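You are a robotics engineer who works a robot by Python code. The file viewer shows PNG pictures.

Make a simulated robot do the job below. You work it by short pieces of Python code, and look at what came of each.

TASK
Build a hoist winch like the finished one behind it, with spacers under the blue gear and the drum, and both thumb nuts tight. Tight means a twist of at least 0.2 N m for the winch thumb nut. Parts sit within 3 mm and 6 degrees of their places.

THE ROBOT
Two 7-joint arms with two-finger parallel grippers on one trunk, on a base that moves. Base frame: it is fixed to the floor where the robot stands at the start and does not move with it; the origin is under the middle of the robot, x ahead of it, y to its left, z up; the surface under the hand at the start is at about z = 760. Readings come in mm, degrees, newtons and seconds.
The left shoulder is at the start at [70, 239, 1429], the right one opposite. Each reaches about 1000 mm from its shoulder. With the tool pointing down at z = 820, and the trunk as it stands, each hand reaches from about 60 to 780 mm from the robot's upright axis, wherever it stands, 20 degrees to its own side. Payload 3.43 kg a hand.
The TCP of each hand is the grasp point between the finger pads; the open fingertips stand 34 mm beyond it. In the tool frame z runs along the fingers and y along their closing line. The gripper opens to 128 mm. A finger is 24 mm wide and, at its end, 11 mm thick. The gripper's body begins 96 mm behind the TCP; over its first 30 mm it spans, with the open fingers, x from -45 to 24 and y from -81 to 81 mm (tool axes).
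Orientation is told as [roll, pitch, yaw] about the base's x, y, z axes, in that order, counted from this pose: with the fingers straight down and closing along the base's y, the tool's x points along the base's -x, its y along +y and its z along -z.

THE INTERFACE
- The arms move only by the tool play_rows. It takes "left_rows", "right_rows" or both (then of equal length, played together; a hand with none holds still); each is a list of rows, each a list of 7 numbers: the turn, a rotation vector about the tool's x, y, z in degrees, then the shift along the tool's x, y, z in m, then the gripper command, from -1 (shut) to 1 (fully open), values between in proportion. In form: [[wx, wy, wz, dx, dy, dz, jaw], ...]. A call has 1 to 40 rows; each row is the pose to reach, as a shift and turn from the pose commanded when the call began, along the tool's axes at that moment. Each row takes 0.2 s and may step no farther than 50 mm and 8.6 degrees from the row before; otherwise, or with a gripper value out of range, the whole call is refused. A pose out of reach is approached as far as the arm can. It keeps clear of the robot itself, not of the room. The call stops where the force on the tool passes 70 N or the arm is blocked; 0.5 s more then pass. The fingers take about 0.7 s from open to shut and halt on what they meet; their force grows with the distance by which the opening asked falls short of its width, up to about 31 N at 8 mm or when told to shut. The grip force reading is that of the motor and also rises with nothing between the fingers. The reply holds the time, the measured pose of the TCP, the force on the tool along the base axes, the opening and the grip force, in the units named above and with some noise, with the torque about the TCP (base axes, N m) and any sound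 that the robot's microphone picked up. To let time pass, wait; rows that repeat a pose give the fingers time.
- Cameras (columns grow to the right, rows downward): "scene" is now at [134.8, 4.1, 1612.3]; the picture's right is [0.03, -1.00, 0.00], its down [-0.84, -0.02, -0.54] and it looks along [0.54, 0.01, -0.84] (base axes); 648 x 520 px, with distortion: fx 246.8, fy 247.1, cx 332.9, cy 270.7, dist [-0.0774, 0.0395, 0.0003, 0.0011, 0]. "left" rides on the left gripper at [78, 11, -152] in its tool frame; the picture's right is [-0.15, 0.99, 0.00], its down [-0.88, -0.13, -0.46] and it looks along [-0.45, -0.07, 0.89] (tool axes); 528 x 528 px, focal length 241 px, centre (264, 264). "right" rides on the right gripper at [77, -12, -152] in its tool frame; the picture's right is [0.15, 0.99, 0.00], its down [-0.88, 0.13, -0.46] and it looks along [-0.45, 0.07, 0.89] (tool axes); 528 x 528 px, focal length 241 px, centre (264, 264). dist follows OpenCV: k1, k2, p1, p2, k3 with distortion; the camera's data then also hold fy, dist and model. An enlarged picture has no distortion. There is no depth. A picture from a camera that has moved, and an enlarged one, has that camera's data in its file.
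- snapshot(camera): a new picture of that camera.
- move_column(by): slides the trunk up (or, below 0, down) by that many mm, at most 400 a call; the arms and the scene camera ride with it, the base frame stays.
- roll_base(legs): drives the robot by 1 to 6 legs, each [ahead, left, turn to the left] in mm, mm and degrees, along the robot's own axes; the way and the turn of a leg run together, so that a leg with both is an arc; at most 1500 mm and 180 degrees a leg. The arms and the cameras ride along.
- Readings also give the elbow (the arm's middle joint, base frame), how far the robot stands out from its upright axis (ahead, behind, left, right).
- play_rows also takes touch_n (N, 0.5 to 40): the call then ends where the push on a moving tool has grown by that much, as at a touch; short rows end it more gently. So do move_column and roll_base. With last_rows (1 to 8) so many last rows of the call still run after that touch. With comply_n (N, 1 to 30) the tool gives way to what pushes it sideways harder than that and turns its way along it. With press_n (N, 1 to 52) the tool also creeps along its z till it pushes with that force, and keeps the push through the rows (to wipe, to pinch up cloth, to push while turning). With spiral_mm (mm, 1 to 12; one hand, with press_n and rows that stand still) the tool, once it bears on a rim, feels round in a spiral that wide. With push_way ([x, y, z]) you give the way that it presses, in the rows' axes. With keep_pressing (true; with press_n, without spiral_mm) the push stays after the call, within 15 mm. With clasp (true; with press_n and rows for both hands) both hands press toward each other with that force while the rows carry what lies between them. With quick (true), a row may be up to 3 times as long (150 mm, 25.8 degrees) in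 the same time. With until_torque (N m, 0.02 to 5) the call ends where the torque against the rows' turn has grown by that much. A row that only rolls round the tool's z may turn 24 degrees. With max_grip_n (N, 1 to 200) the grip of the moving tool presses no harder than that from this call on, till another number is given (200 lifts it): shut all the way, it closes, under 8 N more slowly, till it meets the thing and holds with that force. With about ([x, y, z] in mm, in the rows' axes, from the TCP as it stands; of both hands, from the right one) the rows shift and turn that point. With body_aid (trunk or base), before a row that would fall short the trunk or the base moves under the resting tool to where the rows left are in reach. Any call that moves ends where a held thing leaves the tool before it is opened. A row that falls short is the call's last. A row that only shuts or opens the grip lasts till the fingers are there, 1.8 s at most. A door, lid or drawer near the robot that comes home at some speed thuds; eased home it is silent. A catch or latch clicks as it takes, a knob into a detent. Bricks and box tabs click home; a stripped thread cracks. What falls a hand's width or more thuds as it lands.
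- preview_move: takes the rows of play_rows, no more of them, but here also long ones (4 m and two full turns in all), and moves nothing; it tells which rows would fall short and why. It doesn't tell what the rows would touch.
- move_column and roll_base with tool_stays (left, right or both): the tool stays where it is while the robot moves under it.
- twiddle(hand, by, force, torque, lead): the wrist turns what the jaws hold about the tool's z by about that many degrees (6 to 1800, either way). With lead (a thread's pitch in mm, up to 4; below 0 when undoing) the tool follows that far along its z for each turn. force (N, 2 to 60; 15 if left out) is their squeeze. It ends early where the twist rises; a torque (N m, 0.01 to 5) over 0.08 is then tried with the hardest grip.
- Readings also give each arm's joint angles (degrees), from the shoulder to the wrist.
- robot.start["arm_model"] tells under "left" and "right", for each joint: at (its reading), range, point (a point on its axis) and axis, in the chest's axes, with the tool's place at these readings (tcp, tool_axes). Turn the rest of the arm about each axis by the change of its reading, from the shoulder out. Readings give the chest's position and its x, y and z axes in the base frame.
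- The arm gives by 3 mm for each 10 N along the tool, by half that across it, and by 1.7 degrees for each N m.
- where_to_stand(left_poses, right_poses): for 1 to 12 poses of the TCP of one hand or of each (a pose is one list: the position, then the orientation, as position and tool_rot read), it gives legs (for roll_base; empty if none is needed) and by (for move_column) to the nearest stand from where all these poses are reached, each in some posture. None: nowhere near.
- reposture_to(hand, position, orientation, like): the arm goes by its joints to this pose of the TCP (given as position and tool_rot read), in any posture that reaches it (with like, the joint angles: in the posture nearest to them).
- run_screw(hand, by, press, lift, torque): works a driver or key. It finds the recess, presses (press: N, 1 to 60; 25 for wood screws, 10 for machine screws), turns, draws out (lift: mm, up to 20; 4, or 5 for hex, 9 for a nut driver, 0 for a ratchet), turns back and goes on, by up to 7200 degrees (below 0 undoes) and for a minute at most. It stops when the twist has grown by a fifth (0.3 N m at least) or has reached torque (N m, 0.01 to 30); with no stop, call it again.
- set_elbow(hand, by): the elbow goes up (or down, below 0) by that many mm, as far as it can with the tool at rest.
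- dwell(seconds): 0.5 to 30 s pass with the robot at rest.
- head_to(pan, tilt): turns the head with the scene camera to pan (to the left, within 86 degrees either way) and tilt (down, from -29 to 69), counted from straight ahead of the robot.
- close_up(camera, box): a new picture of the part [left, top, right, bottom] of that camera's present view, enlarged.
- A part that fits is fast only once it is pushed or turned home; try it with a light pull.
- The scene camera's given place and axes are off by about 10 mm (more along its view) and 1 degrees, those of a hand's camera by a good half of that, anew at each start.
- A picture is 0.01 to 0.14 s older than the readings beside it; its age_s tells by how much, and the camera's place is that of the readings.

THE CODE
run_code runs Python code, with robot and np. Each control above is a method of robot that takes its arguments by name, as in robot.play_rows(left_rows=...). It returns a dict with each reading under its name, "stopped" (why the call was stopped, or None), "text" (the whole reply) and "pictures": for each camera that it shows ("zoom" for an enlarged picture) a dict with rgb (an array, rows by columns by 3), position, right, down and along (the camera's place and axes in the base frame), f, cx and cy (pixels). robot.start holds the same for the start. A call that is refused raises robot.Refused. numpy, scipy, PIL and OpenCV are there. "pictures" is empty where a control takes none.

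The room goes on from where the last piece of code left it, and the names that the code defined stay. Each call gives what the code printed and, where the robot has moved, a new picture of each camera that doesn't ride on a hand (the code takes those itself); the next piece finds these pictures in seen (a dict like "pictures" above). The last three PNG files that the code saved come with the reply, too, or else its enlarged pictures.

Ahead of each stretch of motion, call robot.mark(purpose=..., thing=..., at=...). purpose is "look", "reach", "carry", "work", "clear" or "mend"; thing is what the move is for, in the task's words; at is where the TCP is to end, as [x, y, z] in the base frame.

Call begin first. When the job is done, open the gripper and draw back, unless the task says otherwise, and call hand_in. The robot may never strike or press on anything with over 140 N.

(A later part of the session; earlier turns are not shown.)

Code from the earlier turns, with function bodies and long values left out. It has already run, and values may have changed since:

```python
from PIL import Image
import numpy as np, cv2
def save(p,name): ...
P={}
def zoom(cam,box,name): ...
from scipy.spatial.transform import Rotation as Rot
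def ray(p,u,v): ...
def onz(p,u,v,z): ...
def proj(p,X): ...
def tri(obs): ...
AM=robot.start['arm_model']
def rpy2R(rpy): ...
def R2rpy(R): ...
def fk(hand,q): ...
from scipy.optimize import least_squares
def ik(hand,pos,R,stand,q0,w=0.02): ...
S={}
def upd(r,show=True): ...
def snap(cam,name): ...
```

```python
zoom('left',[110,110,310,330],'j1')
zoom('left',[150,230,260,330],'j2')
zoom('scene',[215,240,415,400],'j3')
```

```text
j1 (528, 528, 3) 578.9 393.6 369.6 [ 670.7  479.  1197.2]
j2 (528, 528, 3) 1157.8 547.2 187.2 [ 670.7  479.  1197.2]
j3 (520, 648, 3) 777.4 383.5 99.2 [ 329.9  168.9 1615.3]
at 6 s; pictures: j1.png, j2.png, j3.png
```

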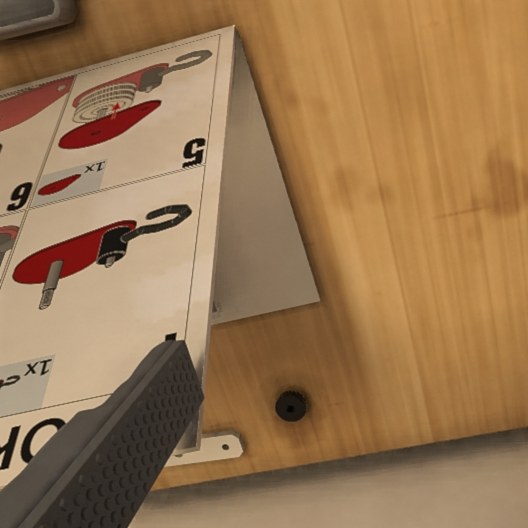

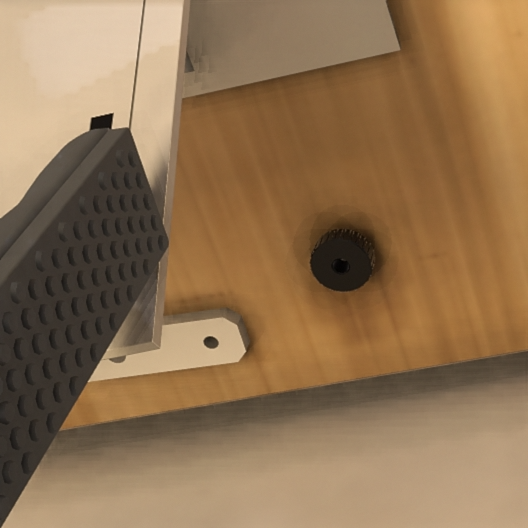

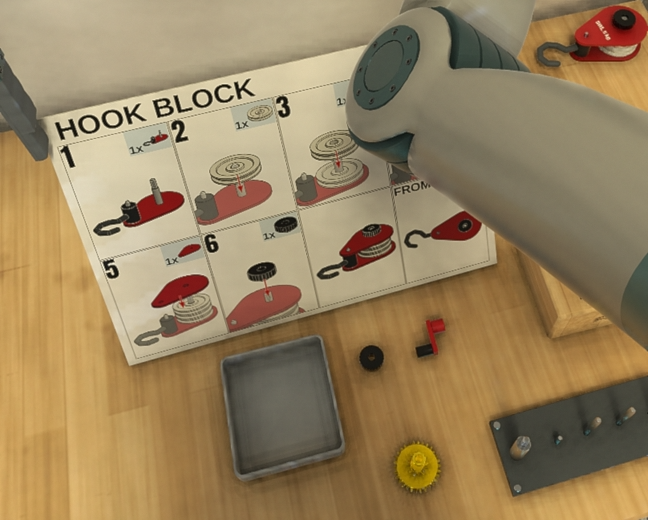

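```python
zoom('right',[180,0,340,160],'k1')
zoom('right',[140,190,228,278],'k2')
zoom('right',[310,210,398,298],'k3')
```

```text
k1 (528, 528, 3) 796.0 277.2 871.2 [ 773.8 -126.  1238.1]
k2 (528, 528, 3) 1447.2 744.0 444.0 [ 773.8 -126.  1238.1]
k3 (528, 528, 3) 1447.2 -276.0 324.0 [ 773.8 -126.  1238.1]
at 6 s; pictures: k1.png, k2.png, k3.png
```

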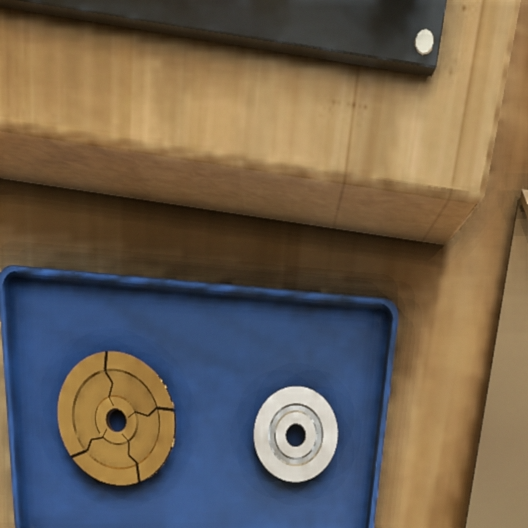

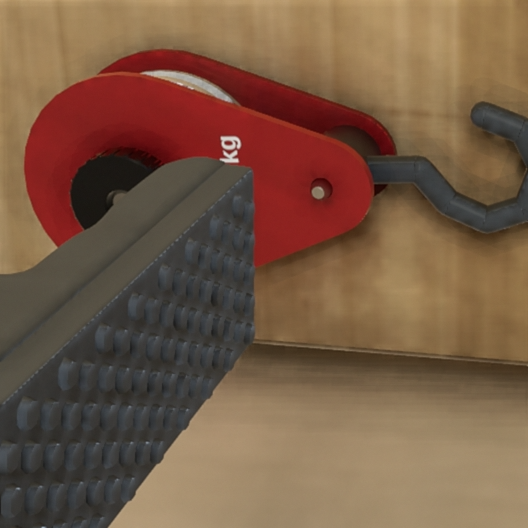

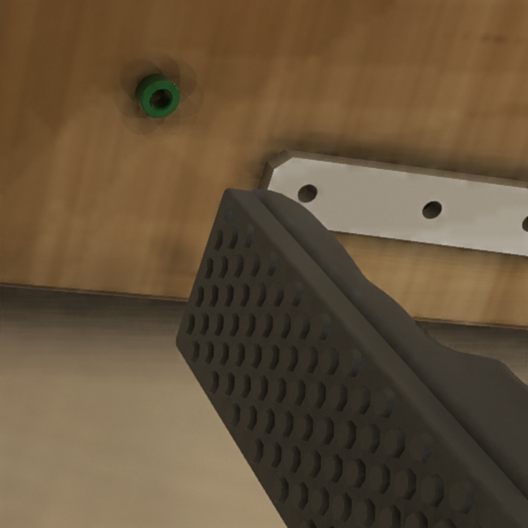

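```python
zoom('left',[310,205,398,293],'k4')
zoom('right',[395,0,485,90],'k5')
zoom('left',[0,60,100,160],'k6')
```

```text
k4 (528, 528, 3) 1447.2 -276.0 354.0 [ 670.7  479.  1197.2]
k5 (528, 528, 3) 1415.1 -768.5 1548.8 [ 773.8 -126.  1238.1]
k6 (528, 528, 3) 1273.6 1393.9 1077.1 [ 670.7  479.  1197.2]
at 6 s; pictures: k4.png, k5.png, k6.png
```

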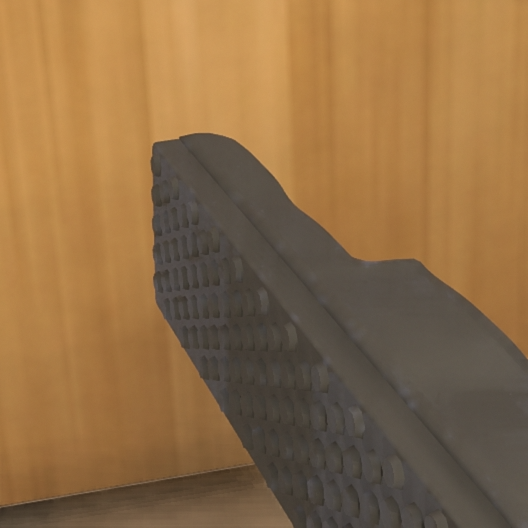

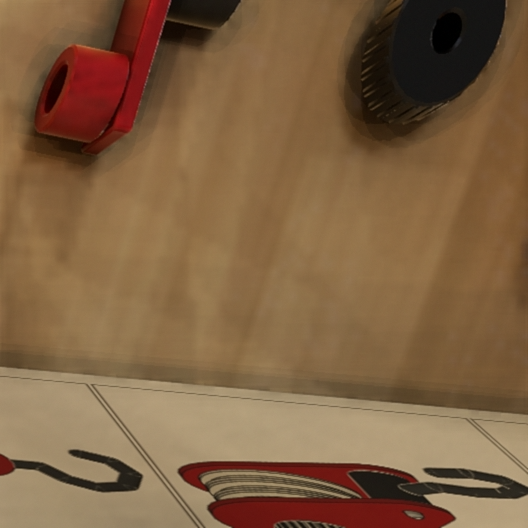

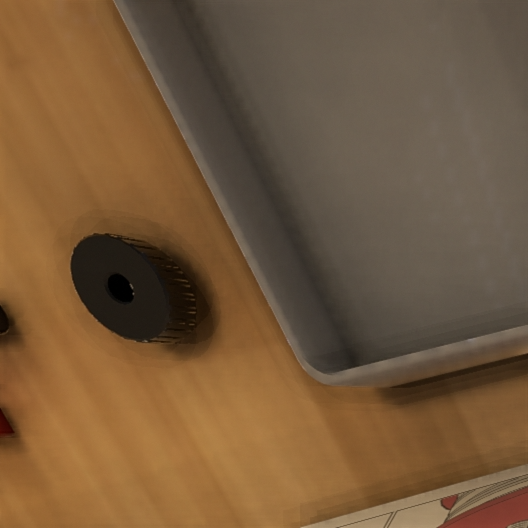

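```python
CAMOF={}
for n in P:
    pos=np.array(P[n]['position'])
    CAMOF[n]='scene' if pos[2]>1500 else ('left' if pos[1]>200 else 'right')
def axes(p):
    A=np.array([p['right'],p['down'],p['along']],float).T
    u,_,vt=np.linalg.svd(A); return u@vt
# nominal camera in tool frame
NOM={}
for h,names in dict(right=['R1'],left=['L1']).items():
    Rt=rpy2R(S[h+'_tool_rot']); p=P[names[0]]
    NOM[h]=(Rt.T@(np.array(p['position'])-np.array(S[h+'_position'])),Rt.T@axes(p)); print(h,NOM[h][0].round(2),'\n',NOM[h][1].T.round(4))
OBS={
'pBR':[('e2',323,304),('i3',143,41),('c1',217,84),('j3',496,264),('b2',216,346),('a1',440,348)],
'pTR':[('e2',547,121),('e3',426,68),('i3',305,479)],
'pBL':[('e1',391,460),('j1',234,25),('j3',131,365),('c2',209,348)],
'pTL':[('j2',152,343),('j3',44,118),('i1',557,391)],
'nut1':[('e2',150,195),('b2',338,256),('a2',477,463),('j3',372,356),('k5',447,32.5),('k6',120.5,288)],
'nut2':[('h3',426,367),('j2',340.5,265.5)],
'br5':[('h3',206.5,416),('h2',439.5,343),('j2',210.5,342)],
'sNL':[('e2',139,396),('b2',151.5,98.5),('f2',374,179),('j3',517.5,488.5)],
'sFL':[('e2',177,353),('b2',187.5,174),('f2',270,431),('j3',497,425.5)],
'yel':[('e2',106,265),('b2',253,134),('j3',417.5,459)],
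'blue':[('a3',415.5,423),('h1',194.5,341),('e3',350,175)],
'pinion':[('a3',394,377),('h1',100.5,181),('e3',428,274)],
'wsh':[('a3',401,193),('e3',307,397),('k1',295.5,434.5)],
'osh':[('a3',258.5,183),('k1',117,419.5)],
'mFL':[('a1',407,333),('f3',318,355),('e2',420,371),('e3',222,461),('k1',424.5,41.5)],
'mNL':[('a1',444,230),('f3',198,173),('e2',387,414)],
'hscrew':[('g1',465,247),('a3',176,406),('k2',318,192.5)],
'studL':[('e2',192,374),('b2',100,145),('f2',501,240)],
'standL':[('j2',399.5,49.5),('j1',319,301)],
}
OBS.pop('standL')
FING=[('right','k2',253,167,1,-1),('right','k2',253,342,-1,-1),('right','k3',226,189,1,1),('right','k3',176,343,-1,1),('left','k4',153,143,1,1),('left','k4',156,304,-1,1),('left','j2',129,128,1,-1),('left','j2',167,242,-1,-1)]
CAL={c:np.zeros(6) for c in('scene','left','right')}
def corr(p,d,e=None):
    A=axes(p); q=dict(p); pos=np.array(p['position'],float)+A@d[:3]; A=A@Rot.from_rotvec(np.radians(d[3:6])).as_matrix()
    if e is not None: pos=pos+e[:3]; A=Rot.from_rotvec(np.radians(e[3:])).as_matrix()@A
    q['position']=pos; q['right'],q['down'],q['along']=A.T; return q
def C(n): return corr(P[n],CAL[CAMOF[n]])
def toolcam(h,n,d=None):
    p=dict(P[n]); p['position']=NOM[h][0]; p['right'],p['down'],p['along']=NOM[h][1].T
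    return corr(p,CAL[h] if d is None else d)
def BA(verbose=True):
    names=list(OBS); cams=['scene','left','right']
    key=lambda n:tuple(np.round(P[n]['position'],2))
    groups=sorted({key(n) for k in OBS for n,_,_ in OBS[k]})
    X0=[tri([(C(n),u,v) for n,u,v in OBS[k]])[0] for k in names]
    x0=np.r_[np.concatenate([CAL[c] for c in cams]),[11.5,64,34],np.zeros(6*len(groups)),np.ravel(X0)]
    o=21+6*len(groups)
    def f(x,det=False):
        res=[];lab=[];cache={}
        for i,k in enumerate(names):
            X=x[o+3*i:o+3*i+3]
            for n,u,v in OBS[k]:
                if n not in cache:
                    ci=cams.index(CAMOF[n]); gi=groups.index(key(n)); cache[n]=corr(P[n],x[6*ci:6*ci+6],x[21+6*gi:27+6*gi])
                e=(proj(cache[n],X)-[u,v])/1.2; res+=list(e); lab.append((k,n,e))
        for h,n,u,v,sx,sy in FING:
            ci=cams.index(h); e=(proj(toolcam(h,n,x[6*ci:6*ci+6]),[sx*x[18],sy*x[19],x[20]])-[u,v])/3; res+=list(e); lab.append(('fing',n,e))
        if det: return lab
        res+=list(x[:18]/np.array([8,8,12,.8,.8,.8]+[4,4,6,.5,.5,.5]*2))
        res+=[(x[18]-11.5)/1,(x[19]-64)/.7,(x[20]-34)/.7]
        res+=list(x[21:o]/np.tile([.4,.4,.4,.07,.07,.07],len(groups)))
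        return np.array(res)
    s=least_squares(f,x0,loss='soft_l1',f_scale=2)
    cov=np.linalg.inv(s.jac.T@s.jac); sd=np.sqrt(np.diag(cov))
    for i,c in enumerate(cams): CAL[c]=s.x[6*i:6*i+6].copy(); print(c,CAL[c].round(2),'sd',sd[6*i:6*i+6].round(2))
    print('finger',s.x[18:21].round(2),'cost',s.cost,len(s.fun))
    W={k:s.x[o+3*i:o+3*i+3] for i,k in enumerate(names)}
    if verbose:
        for i,k in enumerate(names): print(k,W[k].round(1),sd[o+3*i:o+3*i+3].round(1))
        for k,n,e in f(s.x,True):
            if np.abs(e).max()>2: print('  big',k,n,e.round(1))
        for gi,g in enumerate(groups): print(g,s.x[21+6*gi:27+6*gi].round(2))
    return W
W=BA()
```

```text
right [  78.56  -11.41 -152.11] 
 [[ 0.1451  0.9894  0.0014]
 [-0.8796  0.1296 -0.4577]
 [-0.453   0.0652  0.8891]]
left [  76.38   10.74 -150.65] 
 [[-1.462e-01  9.893e-01  6.000e-04]
 [-8.797e-01 -1.297e-01 -4.575e-01]
 [-4.525e-01 -6.740e-02  8.892e-01]]
scene [-9.08  6.39  0.1   0.16 -0.07 -0.4 ] sd [2.86 2.9  3.03 0.24 0.17 0.11]
left [ 7.04 -7.34  1.15 -0.08 -0.1   0.2 ] sd [0.86 0.87 1.92 0.22 0.21 0.12]
right [-1.39  1.45 11.03  0.06  0.3  -0.  ] sd [0.67 0.74 1.87 0.19 0.17 0.1 ]
finger [11.67 64.36 33.77] cost 38.683687729332796 211
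pBR [652.9 -28.6 765.4] [1.2 0.8 2.5]
pTR [ 801.4  -19.9 1023.7] [0.9 0.8 2.1]
pBL [622.  389.1 762.3] [1.2 1.1 2.7]
pTL [ 770.8  399.2 1023.9] [1.7 1.2 2.8]
nut1 [574.6 134.3 770.7] [1.2 0.8 2.5]
nut2 [901.1 359.9 772.5] [1.8 1.  2.6]
br5 [934.6 291.3 766. ] [1.8 1.  2.6]
sNL [421.   19.1 763.2] [1.1 0.9 2.7]
sFL [481.3  21.9 764. ] [1.1 0.9 2.6]
yel [460.5 111.2 801.2] [1.1 1.1 3. ]
blue [923.9 -67.  792.9] [1.6 0.9 2.8]
pinion [ 861.9 -112.3  831.1] [1.3 0.7 2.5]
wsh [ 764.9 -118.2  770.4] [1.3 0.8 2.5]
osh [ 771.1 -208.1  769.7] [1.3 0.9 2.8]
mFL [637.  -92.4 835.5] [1.  0.6 2.2]
mNL [576.6 -94.1 834.7] [1.  0.7 2.3]
hscrew [ 929.5 -235.8  798.5] [1.5 1.  2.6]
studL [451.1  10.1 829.8] [1.  0.9 2.4]
  big pBR i3 [ 3.8 -0.4]
  big pBR a1 [-3.1 -0.6]
  big pBL c2 [-2.3  0.2]
  big pTL j3 [-3.7  0.4]
(np.float64(105.2), np.float64(85.6), np.float64(1638.5)) [-0.07 -0.01  0.   -0.    0.04 -0.02]
(np.float64(329.9), np.float64(168.9), np.float64(1615.3)) [ 0.02 -0.04 -0.02 -0.03 -0.02  0.03]
(np.float64(473.6), np.float64(298.5), np.float64(1199.2)) [ 0.26 -0.05 -0.06 -0.01 -0.07  0.01]
(np.float64(474.0), np.float64(298.6), np.float64(1199.1)) [ 0.09  0.06 -0.05  0.02 -0.01  0.02]
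(np.float64(581.3), np.float64(-308.5), np.float64(1236.5)) [-0.05 -0.04  0.   -0.02  0.02 -0.01]
(np.float64(581.8), np.float64(-308.3), np.float64(1236.8)) [-0.07 -0.07  0.12 -0.    0.01  0.01]
(np.float64(670.7), np.float64(479.0), np.float64(1197.2)) [-0.16  0.04  0.21 -0.01  0.05 -0.05]
(np.float64(773.8), np.float64(-126.0), np.float64(1238.1)) [-0.02  0.11 -0.2   0.02 -0.01  0.02]
at 6 s; pictures: none, as the robot has not moved
```

```python
ZT=759
def pz(n,u,v,z): return onz(C(n),u,v,z)
print('green top',pz('k3',160.5,98,ZT+8).round(1),'dia',np.linalg.norm(pz('k3',141,98,ZT+8)-pz('k3',180,98,ZT+8)).round(1),'bore',np.linalg.norm(pz('k3',150,98,ZT+8)-pz('k3',171,98,ZT+8)).round(1))
for z in (12,16,20): print('orange top',z,pz('h3',66,222.5,ZT+z).round(1),'bottom',pz('h3',39,212,ZT).round(1))
print('bench back edge',[pz(*a,ZT).round(0) for a in [('h1',0,450),('h1',480,489),('k3',0,284),('h2',160,384),('h2',528,414),('h3',528,526),('j2',70,429),('j2',528,350),('j1',528,425)]])
print('stand corners',pz('h1',359,131,ZT+2).round(),pz('j2',399.5,49.5,ZT+2).round(),'strut',pz('i3',220,464,ZT+2).round(),pz('j2',188,70,ZT+2).round())
print('bridge holes'); BH=[pz('h2',*uv,W['br5'][2]) for uv in [(68.5,294),(156,305.5),(226,315),(295.5,324),(357,332.5),(439.5,343)]]
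for b in BH: print(b.round(1),np.linalg.norm(b-BH[0]).round(1))
print('bridge width',np.linalg.norm(pz('h2',250,291,766)-pz('h2',245,343,766)))
print('screws',[pz(*a,763.5).round(1) for a in [('f1',128.5,90),('f1',67.5,386.5),('f2',374,179),('f2',270,431)]])
for z in (810,815,820,830): print(z,'pins',[pz(*a,z).round(1) for a in [('f1',244,157),('f1',416,200),('f2',38,198),('f2',176,215),('f2',501,240)]])
for z in (775,780): print(z,pz('f2',181,273,z).round(1))
print('model',[pz('a1',*uv,885).round(1) for uv in [(187,257),(254,266),(321,275)]])
print('drum',pz('b3',229.5,228,795).round(1))
print('bench right edge',[pz('g1',265,275,ZT).round(),pz('a3',3,250,ZT).round(),pz('R0',225,5,ZT).round()])
```

```text
green top [909.2  39.1 767. ] dia 13.0 bore 7.0
orange top 12 [866.8 197.5 771. ] bottom [866.7 194.2 759. ]
orange top 16 [866.1 194.7 775. ] bottom [866.7 194.2 759. ]
orange top 20 [865.3 191.8 779. ] bottom [866.7 194.2 759. ]
bench back edge [array([ 994., -136.,  759.]), array([983.,  71., 759.]), array([987.,   4., 759.]), array([979., 165., 759.]), array([969., 363., 759.]), array([966., 458., 759.]), array([977., 209., 759.]), array([966., 430., 759.]), array([958., 560., 759.])]
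stand corners [845. -17. 761.] [815. 403. 761.] strut [828.  66. 761.] [810. 318. 761.]
bridge holes
[935.3  98.7 766. ] 0.0
[935.1 143.2 766. ] 44.5
[935.1 179.2 766. ] 80.5
[934.9 215.2 766. ] 116.5
[935.  247.5 766. ] 148.7
[934.6 290.9 766. ] 192.2
bridge width 28.24428331443373
screws [array([ 432.1, -193.9,  763.5]), array([ 492.4, -190.8,  763.5]), array([421.4,  19. , 763.5]), array([481.4,  22.2, 763.5])]
810 pins [array([ 454.9, -175.7,  810. ]), array([ 456.3, -133.9,  810. ]), array([454.5, -97.1, 810. ]), array([452.4, -60.3, 810. ]), array([444.6,  26. , 810. ])]
815 pins [array([ 456.5, -177.3,  815. ]), array([ 457.9, -136. ,  815. ]), array([456.1, -99.7, 815. ]), array([454. , -63.3, 815. ]), array([446.3,  22. , 815. ])]
820 pins [array([ 458.1, -178.9,  820. ]), array([ 459.5, -138.1,  820. ]), array([ 457.7, -102.2,  820. ]), array([455.7, -66.3, 820. ]), array([448.1,  18. , 820. ])]
830 pins [array([ 461.3, -182.1,  830. ]), array([ 462.7, -142.3,  830. ]), array([ 460.9, -107.3,  830. ]), array([458.9, -72.2, 830. ]), array([451.5,   9.9, 830. ])]
775 [452.9 -31.5 775. ]
780 [454.4 -34.5 780. ]
model [array([ 610.5, -250.3,  885. ]), array([ 609.6, -214.2,  885. ]), array([ 608.7, -177.6,  885. ])]
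drum [ 471.3 -305.6  795. ]
bench right edge [array([1003., -356.,  759.]), array([ 848., -364.,  759.]), array([ 427., -387.,  759.])]
at 6 s; pictures: none, as the robot has not moved
```

```python
def planeline(n,uvs):
    out=[]
    for uv in uvs:
        o,d=ray(C(n),*uv); out.append((o[:2],d[:2]/np.linalg.norm(d[:2])))
    return out
L=planeline('i2',[(523,0),(310,520),(416,262)])+planeline('s0',[(504,0),(447,140)])+planeline('g1',[(260,200),(221,336)])
for o,d in L: print(o.round(),np.degrees(np.arctan2(d[1],d[0])).round(2))
A=np.zeros((2,2));b=np.zeros(2)
for o,d in L: M=np.eye(2)-np.outer(d,d);A+=M;b+=M@o
print('corner',np.linalg.solve(A,b))
# strut edge
for uv in [(220,464),(232,405),(247,345)]:
    o,d=ray(C('i3'),*uv); print('strut',(o+d*(66-o[1])/d[1]).round())
# left hand geometry in i1
Rt=rpy2R(S['left_tool_rot']); pt=np.array(S['left_position']); c=C('i1')
im=np.ascontiguousarray(P['i1']['rgb']).astype(np.uint8).copy()
def dr(X,col=(255,0,0)):
    u,v=proj(c,pt+Rt@np.array(X,float)); cv2.circle(im,(int(round(u)),int(round(v))),2,col,-1)
for y in range(-80,81,10):
    dr([24,y,-96]); dr([24,y,-126],(0,255,0)); dr([-24,y,-126],(0,0,255)) ; dr([-45,y,-126],(255,255,0))
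for a in np.radians(range(0,360,15)):
    dr([40*np.cos(a),40*np.sin(a),-165],(255,0,255))
dr([0,0,-236],(0,255,255)); dr([12,64,34]);dr([12,-64,34]);dr([-12,64,34]);dr([-12,-64,34]); dr(toolcam('left','L1')['position'],(255,255,255))
Image.fromarray(cv2.resize(im,None,fx=1.6,fy=1.6,interpolation=cv2.INTER_CUBIC)).save('m1.png')
print(toolcam('left','L1')['position'],toolcam('right','R1')['position'])
zoom('right',[90,150,200,260],'m2')
```

```text
[327. 179.] -38.54
[327. 179.] -38.62
[327. 179.] -38.59
[129.  13.] -23.5
[129.  13.] -23.6
[ 588. -309.] -8.65
[ 588. -309.] -8.79
corner [1021.24753448 -375.34412599]
strut [828.  66. 760.]
strut [797.  66. 751.]
strut [766.  66. 746.]
[  81.29475652   18.58068574 -146.26420947] [  72.0854447   -11.88031016 -142.96442769]
m2 (528, 528, 3) 1157.8 835.2 547.2 [ 773.8 -126.  1238.1]
at 6 s; pictures: m1.png, m2.png
```

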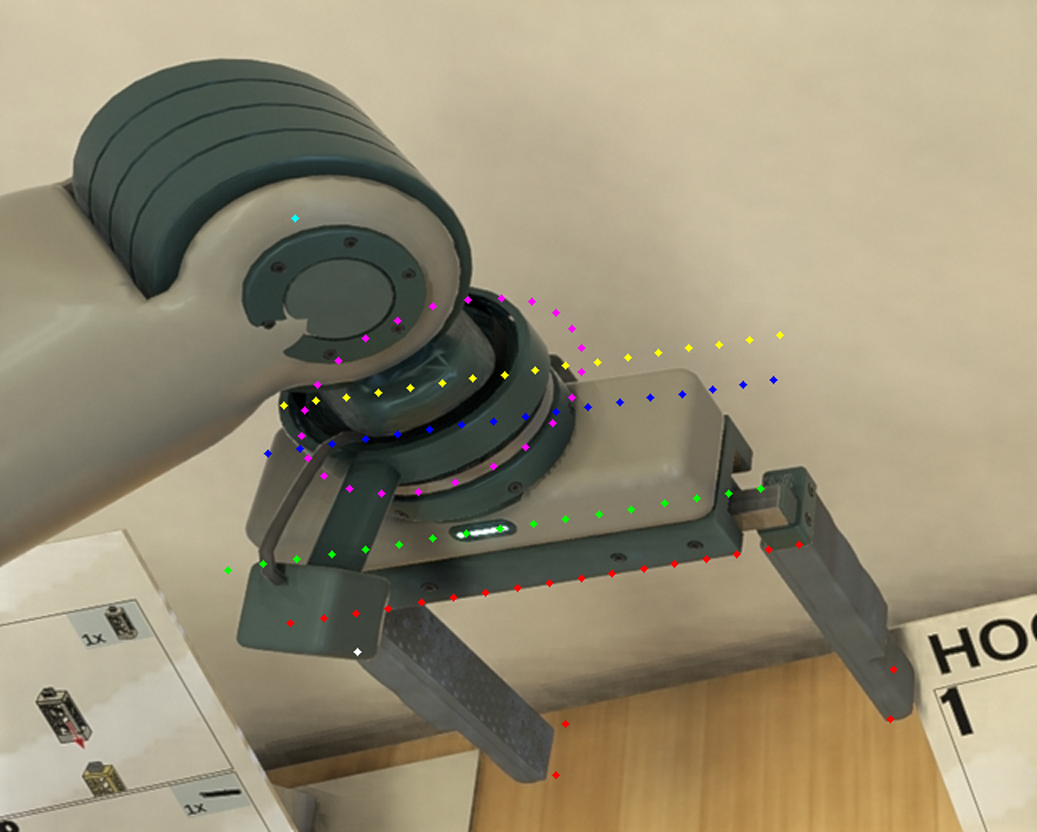

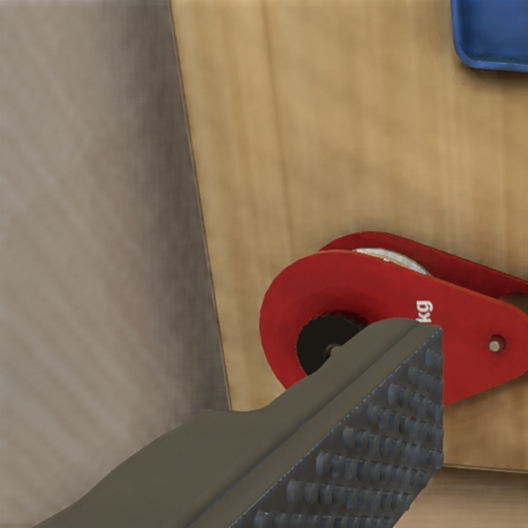

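```python
def Rz(a): return Rot.from_euler('z',a,degrees=True).as_matrix()
def chest():
    return np.array(S['chest position'],float), np.array(S['chest axes'],float).T
def stand_now():
    x,y,h=S['robot x, y, heading']; return (x,y,h,S['chest position'][2])
def standT(stand):
    bx,by,hd,cz=stand; Rb=Rz(hd); return np.array([bx,by,cz])+Rb@np.array([4.,0,0]), Rb@Rot.from_euler('y',0.3,degrees=True).as_matrix()
def hand_pts(width=128,side='right'):
    pts=[]
    for sx in(-1,1):
        for sy in(-1,1):
            for z in np.linspace(34,-96,8): pts.append([12*sx,sy*(width/2+(11 if z>0 else 17)),z])
    for y in np.linspace(-64,64,9):
        for z in(-96,-120,-148):
            pts+= [[25,y,z],[-25,y,z]]
    for a in np.radians(range(0,360,30)):
        for z in(-125,-150,-175,-195): pts.append([(45 if np.cos(a)<0 else 41)*np.cos(a),41*np.sin(a),z]) if (z<-130 or np.cos(a)<-.5) else None
    s=-1 if side=='right' else 1
    for x in(60,85,110):
        for y in(-12,14,40):
            for z in(-130,-160,-190): pts.append([x,s*y,z])
    return np.array(pts,float)
ra=np.radians(2.96); nB=np.array([np.cos(ra),np.sin(ra),0]); nR=np.array([-np.sin(ra),np.cos(ra),0]); corner=np.array([1021,-375,0.])
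pu=(W['pTL']-W['pTR']); PW=np.linalg.norm(pu); pu/=PW; pv=(W['pTR']+W['pTL']-W['pBR']-W['pBL'])/2; pv-=pu*(pv@pu); PH=np.linalg.norm(pv); pv/=PH; pn=np.cross(pu,pv); pn*=np.sign(pn[0])
def dbox(X,lo,hi): return np.linalg.norm(np.maximum(np.maximum(np.array(lo)-X,X-np.array(hi)),0),axis=-1)
def dists(X):
    Y=X-W['pTR']; Yp=np.c_[Y@pu,Y@pv,Y@pn]
    return {'wallB':-(X-corner)@nB,'wallR':(X-corner)@nR,'poster':dbox(Yp,[0,-PH,0],[PW,0,5]),
      'model':dbox(X,[550,-340,700],[670,-65,830]).clip(None,None),'model2':dbox(X,[575,-310,700],[640,-90,935]),'bench':dbox(X,[360,-390,680],[1000,2000,759]),
      'poster2':dbox(X,[620,640,700],[790,1100,900]).clip(None,None),'poster2b':dbox(X,[690,640,700],[790,1100,1026])}
def clear(hand,q,stand,width=40,skip=()):
    c,Rb=standT(stand); p,R,pts,_=fk(hand,q); p=c+Rb@p;R=Rb@R;pts=pts@Rb.T+c
    X=[p+hand_pts(width,hand)@R.T]; r=[np.zeros(len(X[0]))]; lab=['hand']*len(X[0])
    for a,b,r0,r1,l in[(1,3,65,58,'upper'),(3,5,55,40,'fore')]:
        t=np.linspace(0,1,25)[:,None]; X.append(pts[a]*(1-t)+pts[b]*t); r.append(r0+(r1-r0)*t[:,0]); lab+=[l]*25
    X.append(pts[5:6]); r.append([52]); lab+=['wrist']
    X=np.vstack(X);r=np.concatenate(r); out={}
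    for k,d in dists(X).items():
        if k in skip: continue
        i=np.argmin(d-r); out[k]=(round(float((d-r)[i])),lab[i])
    return out,p,R,pts[3]
def worst(o,lim=70): return {k:v for k,v in o.items() if v[0]<lim}
st=stand_now(); q0=np.array(S['right_joint angles'])
print(clear('right',q0,st,128)[1:], S['right_position'],S['right_elbow'])
for tp in ([862,-140,1040],[850,-150,1000]):
  q1,e,el=ik('right',tp,rpy2R([0,0,90]),st,np.array([55,45,-50,80,55,-85,-60.]),w=np.array([.02,.05,.03,.02,.02,.02,.0001])); print(q1.round(),e,el.round())
  for t in np.linspace(0,1,9):
    o,p,R,el=clear('right',q0+(q1-q0)*t,st,128); print(round(t,2),p.round(),R2rpy(R).round(),el.round(),worst(o))
```

```text
(array([ 841.96051526, -115.24390554, 1085.89466587]), array([[-9.99985915e-01,  9.70646592e-03,  1.08053039e-03],
       [ 9.69859238e-03,  9.99953988e-01,  5.74799901e-04],
       [-1.07610539e-03,  6.75519593e-04, -1.00003256e+00]]), array([ 595.07154694,   78.41221609, 1195.38751598])) [851.9, -115.4, 1085.7] [598.1, 74.9, 1196.2]
[ 57.  38. -56.  81.  63. -97. -57.] 0.003621371881672759 [ 564. -297. 1250.]
0.0 [ 842. -115. 1086.] [ 0. -0. -1.] [ 595.   78. 1195.] {'poster': (45, 'hand')}
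0.12 [ 907. -137. 1147.] [ -7. -12.  11.] [ 609.   30. 1194.] {}
0.25 [ 953. -138. 1199.] [-16. -18.  26.] [ 619.  -18. 1196.] {'wallB': (9, 'hand')}
0.38 [ 982. -123. 1230.] [-25. -19.  43.] [ 622.  -66. 1200.] {'wallB': (-36, 'hand')}
0.5 [ 994. -102. 1233.] [-29. -15.  57.] [ 621. -114. 1206.] {'wallB': (-60, 'hand')}
0.62 [ 989.  -87. 1207.] [-28.  -9.  69.] [ 615. -162. 1214.] {'wallB': (-62, 'hand')}
0.75 [ 965.  -86. 1158.] [-22.  -3.  79.] [ 603. -208. 1223.] {'wallB': (-42, 'hand')}
0.88 [ 922. -104. 1097.] [-12.  -0.  86.] [ 586. -254. 1234.] {'wallB': (4, 'hand')}
1.0 [ 860. -140. 1037.] [ 0. -0. 90.] [ 563. -297. 1248.] {'wallB': (67, 'hand'), 'wallR': (43, 'upper')}
[ 53.  39. -56.  80.  61. -94. -58.] 0.0030001343293061962 [ 548. -302. 1231.]
0.0 [ 842. -115. 1086.] [ 0. -0. -1.] [ 595.   78. 1195.] {'poster': (45, 'hand')}
0.12 [ 905. -140. 1141.] [ -7. -12.  11.] [ 608.   30. 1191.] {}
0.25 [ 952. -144. 1188.] [-17. -18.  26.] [ 615.  -20. 1190.] {'wallB': (11, 'hand')}
0.38 [ 981. -130. 1214.] [-25. -18.  42.] [ 616.  -69. 1191.] {'wallB': (-34, 'hand')}
0.5 [ 993. -111. 1211.] [-29. -14.  57.] [ 613. -117. 1194.] {'wallB': (-58, 'hand')}
0.62 [ 987.  -96. 1180.] [-28.  -8.  69.] [ 604. -166. 1199.] {'wallB': (-61, 'hand')}
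0.75 [ 962.  -95. 1126.] [-22.  -3.  79.] [ 591. -213. 1207.] {'wallB': (-38, 'hand')}
0.88 [ 915. -114. 1061.] [-12.  -0.  86.] [ 571. -258. 1217.] {'wallB': (11, 'hand')}
1.0 [ 848. -150.  997.] [ 0. -0. 90.] [ 547. -302. 1229.] {'wallR': (39, 'upper')}
at 6 s; pictures: none, as the robot has not moved
```

```python
from scipy.ndimage import gaussian_filter1d
CMD={}; JAW={'left':1.0,'right':1.0}
def jaw(w): return float(np.clip(w/64-1,-1,1))
def pose(h): return np.array(S[h+'_position'],float), rpy2R(S[h+'_tool_rot'])
def plan(h,wps,vmax=42,wmax=7.5,blend=25,start=None,ramp=2.0):
    # wps: list of (pos, R or rpy or None, width or None)
    p0,R0_=start if start is not None else CMD.get(h) or pose(h)
    Ps=[p0];Rs=[R0_];Js=[JAW[h]]
    for p,R,w in wps:
        Ps.append(Ps[-1] if p is None else np.array(p,float)); Rs.append(Rs[-1] if R is None else (rpy2R(R) if np.ndim(R)==1 else R)); Js.append(Js[-1] if w is None else jaw(w))
    Rv=[Rot.from_matrix(R0_.T@R).as_rotvec(degrees=True) for R in Rs]
    V=np.c_[np.array(Ps),np.array(Rv),Js]
    seg=[max(np.linalg.norm(V[i+1,:3]-V[i,:3]),np.linalg.norm(V[i+1,3:6]-V[i,3:6])*vmax/wmax,1e-3) for i in range(len(V)-1)]
    s=np.r_[0,np.cumsum(seg)]; N=max(int(s[-1]),50); ss=np.linspace(0,s[-1],N)
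    D=np.array([np.interp(ss,s,V[:,k]) for k in range(7)]).T
    if blend and len(V)>2:
        sg=blend/2/(s[-1]/N); n=min(int(4*sg)+1,N-1)
        E=np.vstack([2*D[0]-D[n:0:-1],D,2*D[-1]-D[-2:-n-2:-1]]); D=gaussian_filter1d(E,sg,axis=0,mode='nearest')[n:n+N]; D[0]=V[0];D[-1]=V[-1]
    n=int(np.ceil(s[-1]/vmax+ramp)); tt=np.arange(n)+.5; v=np.minimum(1,np.minimum(tt,n-tt)/ramp); u=np.cumsum(v)/v.sum()*s[-1]
    Q=np.array([np.interp(u,ss,D[:,k]) for k in range(7)]).T
    rows=[[*map(float,q[3:6]),*map(float,R0_.T@(q[:3]-p0)/1000),float(np.clip(q[6],-1,1))] for q in Q]
    poses=[(q[:3],R0_@Rot.from_rotvec(q[3:6],degrees=True).as_matrix(),(q[6]+1)*64) for q in Q]
    return rows,poses
def check(h,poses,stand=None,lim=45,q0=None,skip=(),every=1):
    st=stand or stand_now(); q=np.array(S[h+'_joint angles'] if q0 is None else q0,float); mins={}; emax=0
    for p,R,w in poses[::every]+poses[-1:]:
        q,e,el=ik(h,p,R,st,q,w=0.02); emax=max(emax,e); o,_,_,el=clear(h,q,st,w,skip)
        for k,v in o.items():
            if k not in mins or v[0]<mins[k][0]: mins[k]=v+(tuple(p.round()),)
    print('check: ik err %.1f'%emax,'q',q.round(),'el',el.round(),{k:(v[0],v[1],tuple(map(int,v[2]))) for k,v in mins.items() if v[0]<lim}); return q
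def go(h,wps,vmax=42,wmax=7.5,blend=25,hold=0,ramp=2.0,show=True,**kw):
    rows,poses=plan(h,wps,vmax,wmax,blend,ramp=ramp); rows=rows+[rows[-1]]*hold
    r=robot.play_rows(**{h+'_rows':rows},**kw); upd(r,h if show else False); JAW[h]=rows[-1][6]
    if r['stopped'] is None and not any(k in kw for k in('press_n','comply_n')): CMD[h]=(poses[-1][0],poses[-1][1])
    else: CMD.pop(h,None)
    if h in CMD and show: print('  miss',(pose(h)[0]-CMD[h][0]).round(1))
    return r
_z=zoom
def zoom(cam,box,name):
    r=robot.close_up(camera=cam,box=[int(round(b)) for b in box]); p=r['pictures']['zoom']; P[name]=p; CAMOF[name]=cam; save(p,name+'.png')
    if cam!='scene': p['tool']=pose(cam)
    return p
def snap(cam,name,sv=True):
    p=robot.snapshot(camera=cam)['pictures'][cam]; P[name]=p; CAMOF[name]=cam
    if cam!='scene': p['tool']=pose(cam)
    if sv: save(p,name+'.png')
    return p
def zat(cam,X,name,half=44):
    snap(cam,'_t',False); u,v=proj(C('_t'),X); Wd,Hd=(648,520) if cam=='scene' else (528,528)
    u=np.clip(u,half,Wd-half); v=np.clip(v,half,Hd-half)
    p=zoom(cam,[u-half,v-half,u+half,v+half],name); print(name,'predicted',proj(C(name),X).round(1)); return p
def standT(stand):
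    bx,by,hd,cz=stand; Rb=Rz(hd); return np.array([bx,by,cz])+Rb@np.array([8.,0,0]), Rb@Rot.from_euler('y',-0.3,degrees=True).as_matrix()
def ik(hand,pos,R,stand,q0,w=0.02):
    c,Rb=standT(stand); pl=Rb.T@(np.array(pos)-c); Rl=Rb.T@R; rg=np.array(AM[hand]['range'])
    def f(q):
        p,Rr,_,_=fk(hand,q); return np.r_[p-pl,300*Rot.from_matrix(Rr@Rl.T).as_rotvec(),w*(q-q0)]
    s=least_squares(f,np.clip(q0,rg[:,0]+1.1,rg[:,1]-1.1),bounds=(rg[:,0]+1,rg[:,1]-1))
    return s.x,np.linalg.norm(s.fun[:6]),Rb@fk(hand,s.x)[2][3]+c
print(S['chest axes'],clear('right',q0,st,128)[1])
wp=[([858,-122,1070],[0,0,70],70),([862,-116,1000],[0,0,93],50),([862,-112,915],[0,0,93],50)]
rows,poses=plan('right',wp); print(len(rows)); check('right',poses); print(robot.preview_move(right_rows=rows)['text'])
robot.mark(purpose='reach',thing='crank pinion',at=[862,-112,915])
go('right',wp)
snap('right','R2'); zat('right',W['pinion']-[0,0,35],'n1',50); zat('right',W['blue']-[0,0,15],'n2',50)
```

```text
[[1.0, -0.0062, -0.0043], [0.0062, 1.0, -0.0012], [0.0043, 0.0012, 1.0]] [ 849.50295751 -115.30972744 1092.70003198]
17
check: ik err 0.0 q [  41.  -15.   39.   71.  -35.  -98. -123.] el [ 560.   38. 1132.] {}
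every row is in reach
t 10.8 stopped: None
right [ 861.6 -112.   914.3] [ 0.   0.  93.1] F [-0.3  0.4  1.5] T [0.03 0.03 0.03] w 51.0 gf 0.0 q [  40.  -14.   36.   72.  -32. -100. -121.] el [ 551.   33. 1124.]
right joints allow a turn about the tool's z of: [40.0, -100.0] | robot x, y, heading: [192.4, 188.6, -0.5] | chest position: [199.5, 185.3, 1428.3]
  miss [-0.4  0.  -0.7]
n1 predicted [261.4 265.6]
n2 predicted [261.9 263.4]
at 11 s; pictures: scene, R2.png, n1.png, n2.png
```

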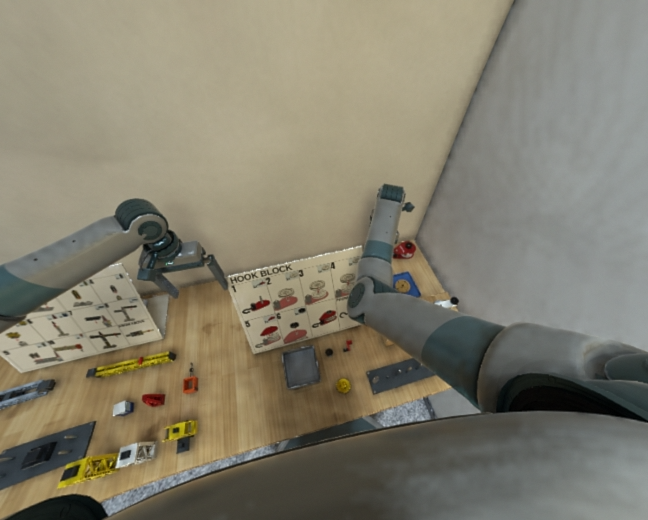

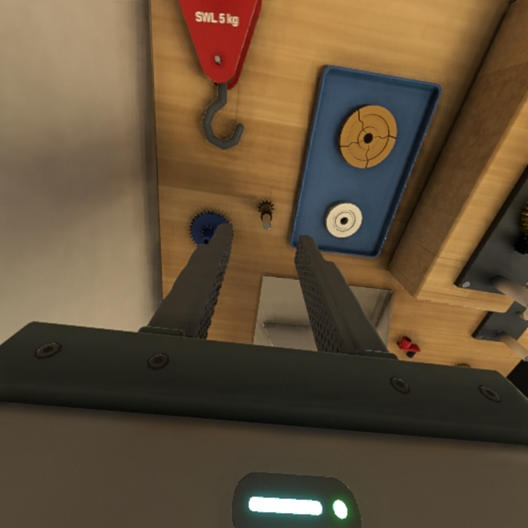

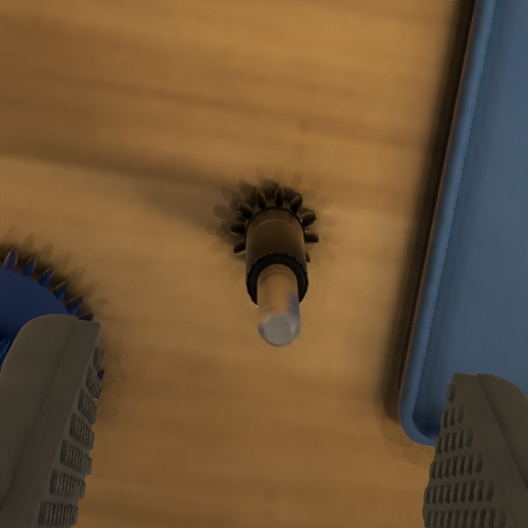

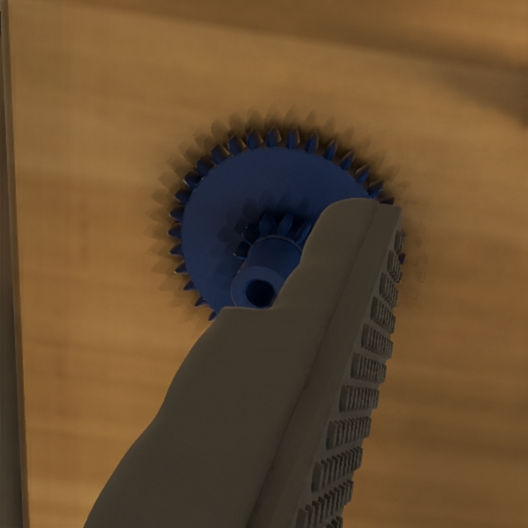

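```python
zoom('right',[315,95,455,245],'n3')
zoom('right',[440,190,528,300],'n4')
zoom('right',[175,15,263,103],'n5')
print(proj(C('n1'),W['pinion']),proj(C('n2'),W['blue']),proj(C('n3'),W['osh']),proj(C('n3'),W['wsh']),proj(C('n4'),W['mFL']),proj(C('n5'),W['hscrew']))
```

```text
[262.00319968 316.9092579 ] [247.92668782 287.06749442] [195.76450837 148.81689097] [112.63067631 438.69504206] [217.97917655 446.16721118] [235.86265685 253.18500345]
at 11 s; pictures: n3.png, n4.png, n5.png
```

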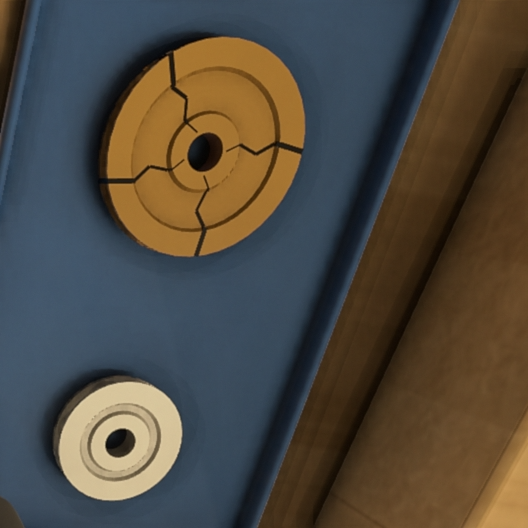

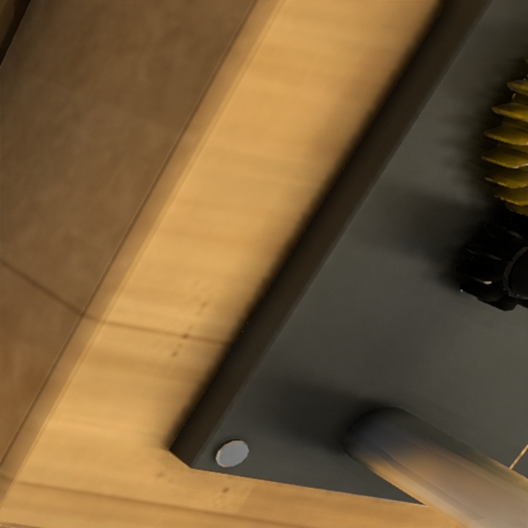

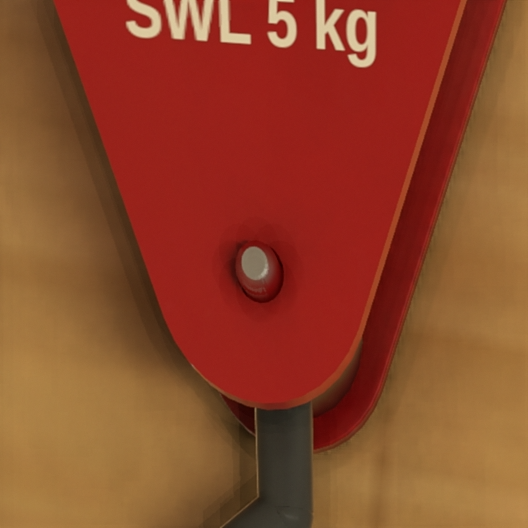

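```python
OBS['pinion'].append(('n1',279.5,329)); OBS['blue'].append(('n2',259.5,292)); OBS['osh'].append(('n3',204.5,151.5)); OBS['wsh'].append(('n3',120,443)); OBS['mFL'].append(('n4',232,453)); OBS['hscrew'].append(('n5',254,263))
W=BA()
print(toolcam('right','R1')['position'])
for uv in [(100,322),(455,374)]:
    o,d=ray(toolcam('right','n1'),*uv); print(o+d*(34-o[2])/d[2])
```

```text
scene [-9.02  5.46 -1.22  0.13 -0.04 -0.41] sd [2.58 2.64 2.84 0.21 0.15 0.11]
left [ 8.06 -7.14 -0.41 -0.04 -0.35  0.11] sd [0.71 0.81 1.77 0.2  0.16 0.12]
right [-1.57  1.83  9.1   0.15  0.33  0.03] sd [0.53 0.57 1.73 0.14 0.13 0.09]
finger [11.77 64.97 33.83] cost 43.65322689524638 229
pBR [651.5 -29.1 768.9] [0.7 0.8 1.8]
pTR [ 800.2  -20.5 1026.1] [0.7 0.7 1.9]
pBL [620.9 388.2 764.6] [0.9 0.9 2.3]
pTL [ 770.7  398.8 1024.4] [1.6 1.2 2.6]
nut1 [573.3 133.7 774.1] [0.7 0.7 1.6]
nut2 [899.4 359.  774.8] [1.1 0.9 1.8]
br5 [932.9 290.5 768.4] [1.1 0.9 1.9]
sNL [420.1  18.5 766.5] [0.8 0.8 1.8]
sFL [480.3  21.3 767.2] [0.7 0.8 1.8]
yel [459.7 110.5 803.9] [0.9 1.  2.6]
blue [921.8 -67.6 795.7] [0.7 0.7 1.9]
pinion [ 859.3 -112.4  835.6] [0.5 0.5 1.6]
wsh [ 763.2 -118.5  773.8] [0.6 0.5 1.7]
osh [ 769.3 -208.5  772.8] [0.7 0.6 1.8]
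mFL [635.7 -92.7 838.9] [0.6 0.5 1.6]
mNL [575.5 -94.5 838.1] [0.6 0.7 1.6]
hscrew [ 927.3 -235.9  801.1] [0.7 0.7 2.2]
studL [450.2   9.6 832.8] [0.7 0.8 1.7]
  big pBR i3 [ 3.7 -0.4]
  big pBR a1 [-3.1 -0.6]
  big pBL c2 [-2.1  0.3]
  big pTL j3 [-3.7  0.4]
(np.float64(105.2), np.float64(85.6), np.float64(1638.5)) [-0.09  0.02  0.01  0.01  0.05 -0.01]
(np.float64(329.9), np.float64(168.9), np.float64(1615.3)) [-0.   -0.07 -0.02 -0.05 -0.01  0.03]
(np.float64(473.6), np.float64(298.5), np.float64(1199.2)) [ 0.31 -0.08 -0.05 -0.02 -0.08  0.02]
(np.float64(474.0), np.float64(298.6), np.float64(1199.1)) [ 0.09  0.04 -0.04  0.02 -0.01  0.02]
(np.float64(581.3), np.float64(-308.5), np.float64(1236.5)) [-0.07  0.05  0.11  0.01  0.01  0.  ]
(np.float64(581.8), np.float64(-308.3), np.float64(1236.8)) [-0.08 -0.04  0.14  0.01  0.01  0.02]
(np.float64(670.7), np.float64(479.0), np.float64(1197.2)) [-0.18 -0.01  0.15 -0.02  0.06 -0.05]
(np.float64(773.8), np.float64(-126.0), np.float64(1238.1)) [-0.25  0.02 -0.13  0.    0.03  0.  ]
(np.float64(877.1), np.float64(-188.8), np.float64(1067.0)) [ 0.29  0.07 -0.17  0.01 -0.05 -0.02]
[  72.5987492   -12.13688783 -144.85368992]
[ 12.05719668 -26.54395949  34.        ]
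[11.75687261 26.34929836 34.        ]
at 11 s; pictures: none, as the robot has not moved
```

```python
ZT=761.5
def zon(n,u,v,xy):
    o,d=ray(C(n),u,v); t=((np.array(xy[:2])-o[:2])@d[:2])/(d[:2]@d[:2]); X=o+t*d; return X
print('sleeve top',zon('n1',277.5,281,W['pinion']),'gear top',zon('n1',274.5,231,W['pinion']))
print('sleeve d',np.linalg.norm(pz('n1',246,281,812)-pz('n1',309,281,812)),'shaft d',np.linalg.norm(pz('n1',258,325,833)-pz('n1',301,325,833)))
go('right',[([859.4,-112.4,860],[0,0,93],30),([859.4,-112.4,820],[0,0,93],28)],vmax=30)
zat('right',W['pinion']-[0,0,30],'o1',70)
```

```text
sleeve top [ 858.65657123 -112.60771865  804.97764836] gear top [ 858.71449856 -112.59166098  763.1364649 ]
sleeve d 12.510509630606599 shaft d 7.941847723774442
t 12.6 stopped: None
right [ 858.7 -112.5  818.9] [ 0.   0.1 93.1] F [ 0.7  0.2 -0.8] T [-0.01 -0.01 -0.04] w 27.7 gf 0.1 q [  38.  -11.   37.   58.  -30.  -86. -117.] el [ 545.   10. 1112.]
right joints allow a turn about the tool's z of: [300.0, -90.0] | robot x, y, heading: [192.5, 188.6, -0.5] | chest position: [199.6, 185.3, 1427.9]
  miss [-0.7 -0.1 -1.1]
o1 predicted [262.9 264.4]
at 13 s; pictures: scene, o1.png
```

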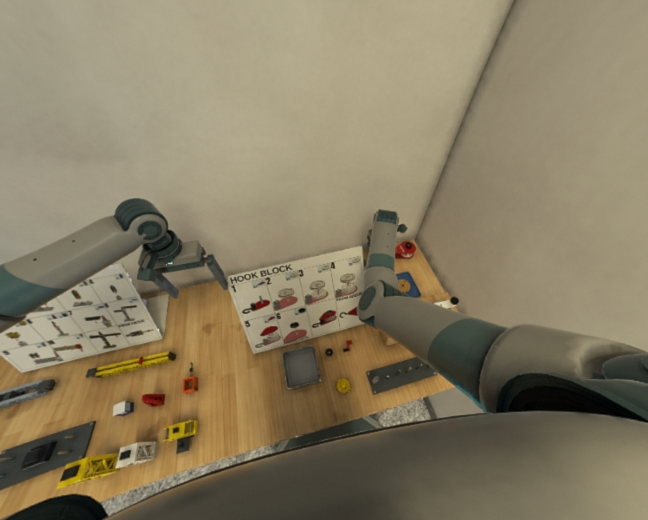

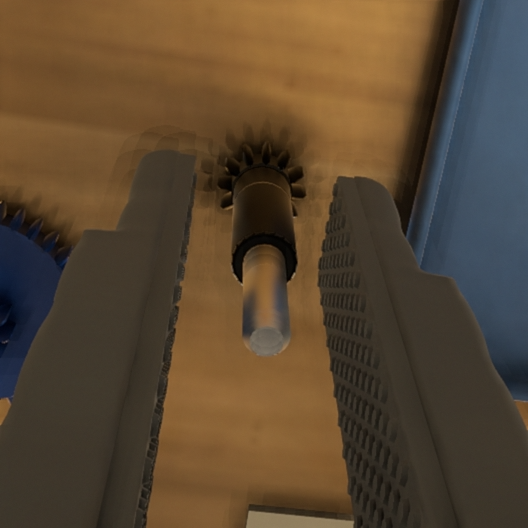

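```python
OBS['pinion'].append(('o1',266,341)); W=BA(False); print(W['pinion'])
def intool(X,h='right'):
    p,R=pose(h); return R.T@(np.array(X)-p)
def tz(n,u,v,z,h='right'):
    o,d=ray(toolcam(h,n),u,v); return o+d*(z-o[2])/d[2]
print(intool(W['pinion']))
def grip(h,w,n=None,rows=1):
    kw={} if n is None else dict(max_grip_n=n)
    j=-1 if w is None else jaw(w)
    r=robot.play_rows(**{h+'_rows':[[0,0,0,0,0,0,j]]*rows},**kw); JAW[h]=j; return upd(r,h)
grip('right',None,25)
zoom('right',[195,160,335,300],'o2')
```

```text
scene [-8.97  5.37 -1.09  0.12 -0.04 -0.4 ] sd [2.57 2.62 2.8  0.21 0.15 0.1 ]
left [ 8.08 -7.11 -0.33 -0.03 -0.36  0.11] sd [0.68 0.8  1.74 0.19 0.15 0.12]
right [-1.59  1.87  9.18  0.16  0.33  0.03] sd [0.5  0.55 1.7  0.13 0.12 0.09]
finger [11.77 64.95 33.83] cost 43.695943617403486 237
[ 859.25813061 -112.4614093   835.5213871 ]
[  0.02065861  -0.55940082 -16.62137636]
t 13.8 stopped: None
right [ 860.  -113.8  818.8] [-0.4  0.1 93.1] F [0.1 1.  0. ] T [ 0.   -0.01  0.  ] w 12.0 gf 24.2 q [  38.  -11.   37.   59.  -29.  -86. -117.] el [ 543.    7. 1111.]
right joints allow a turn about the tool's z of: [300.0, -90.0] | robot x, y, heading: [192.5, 188.6, -0.5] | chest position: [199.6, 185.2, 1427.9]
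at 14 s; pictures: scene, o2.png
```

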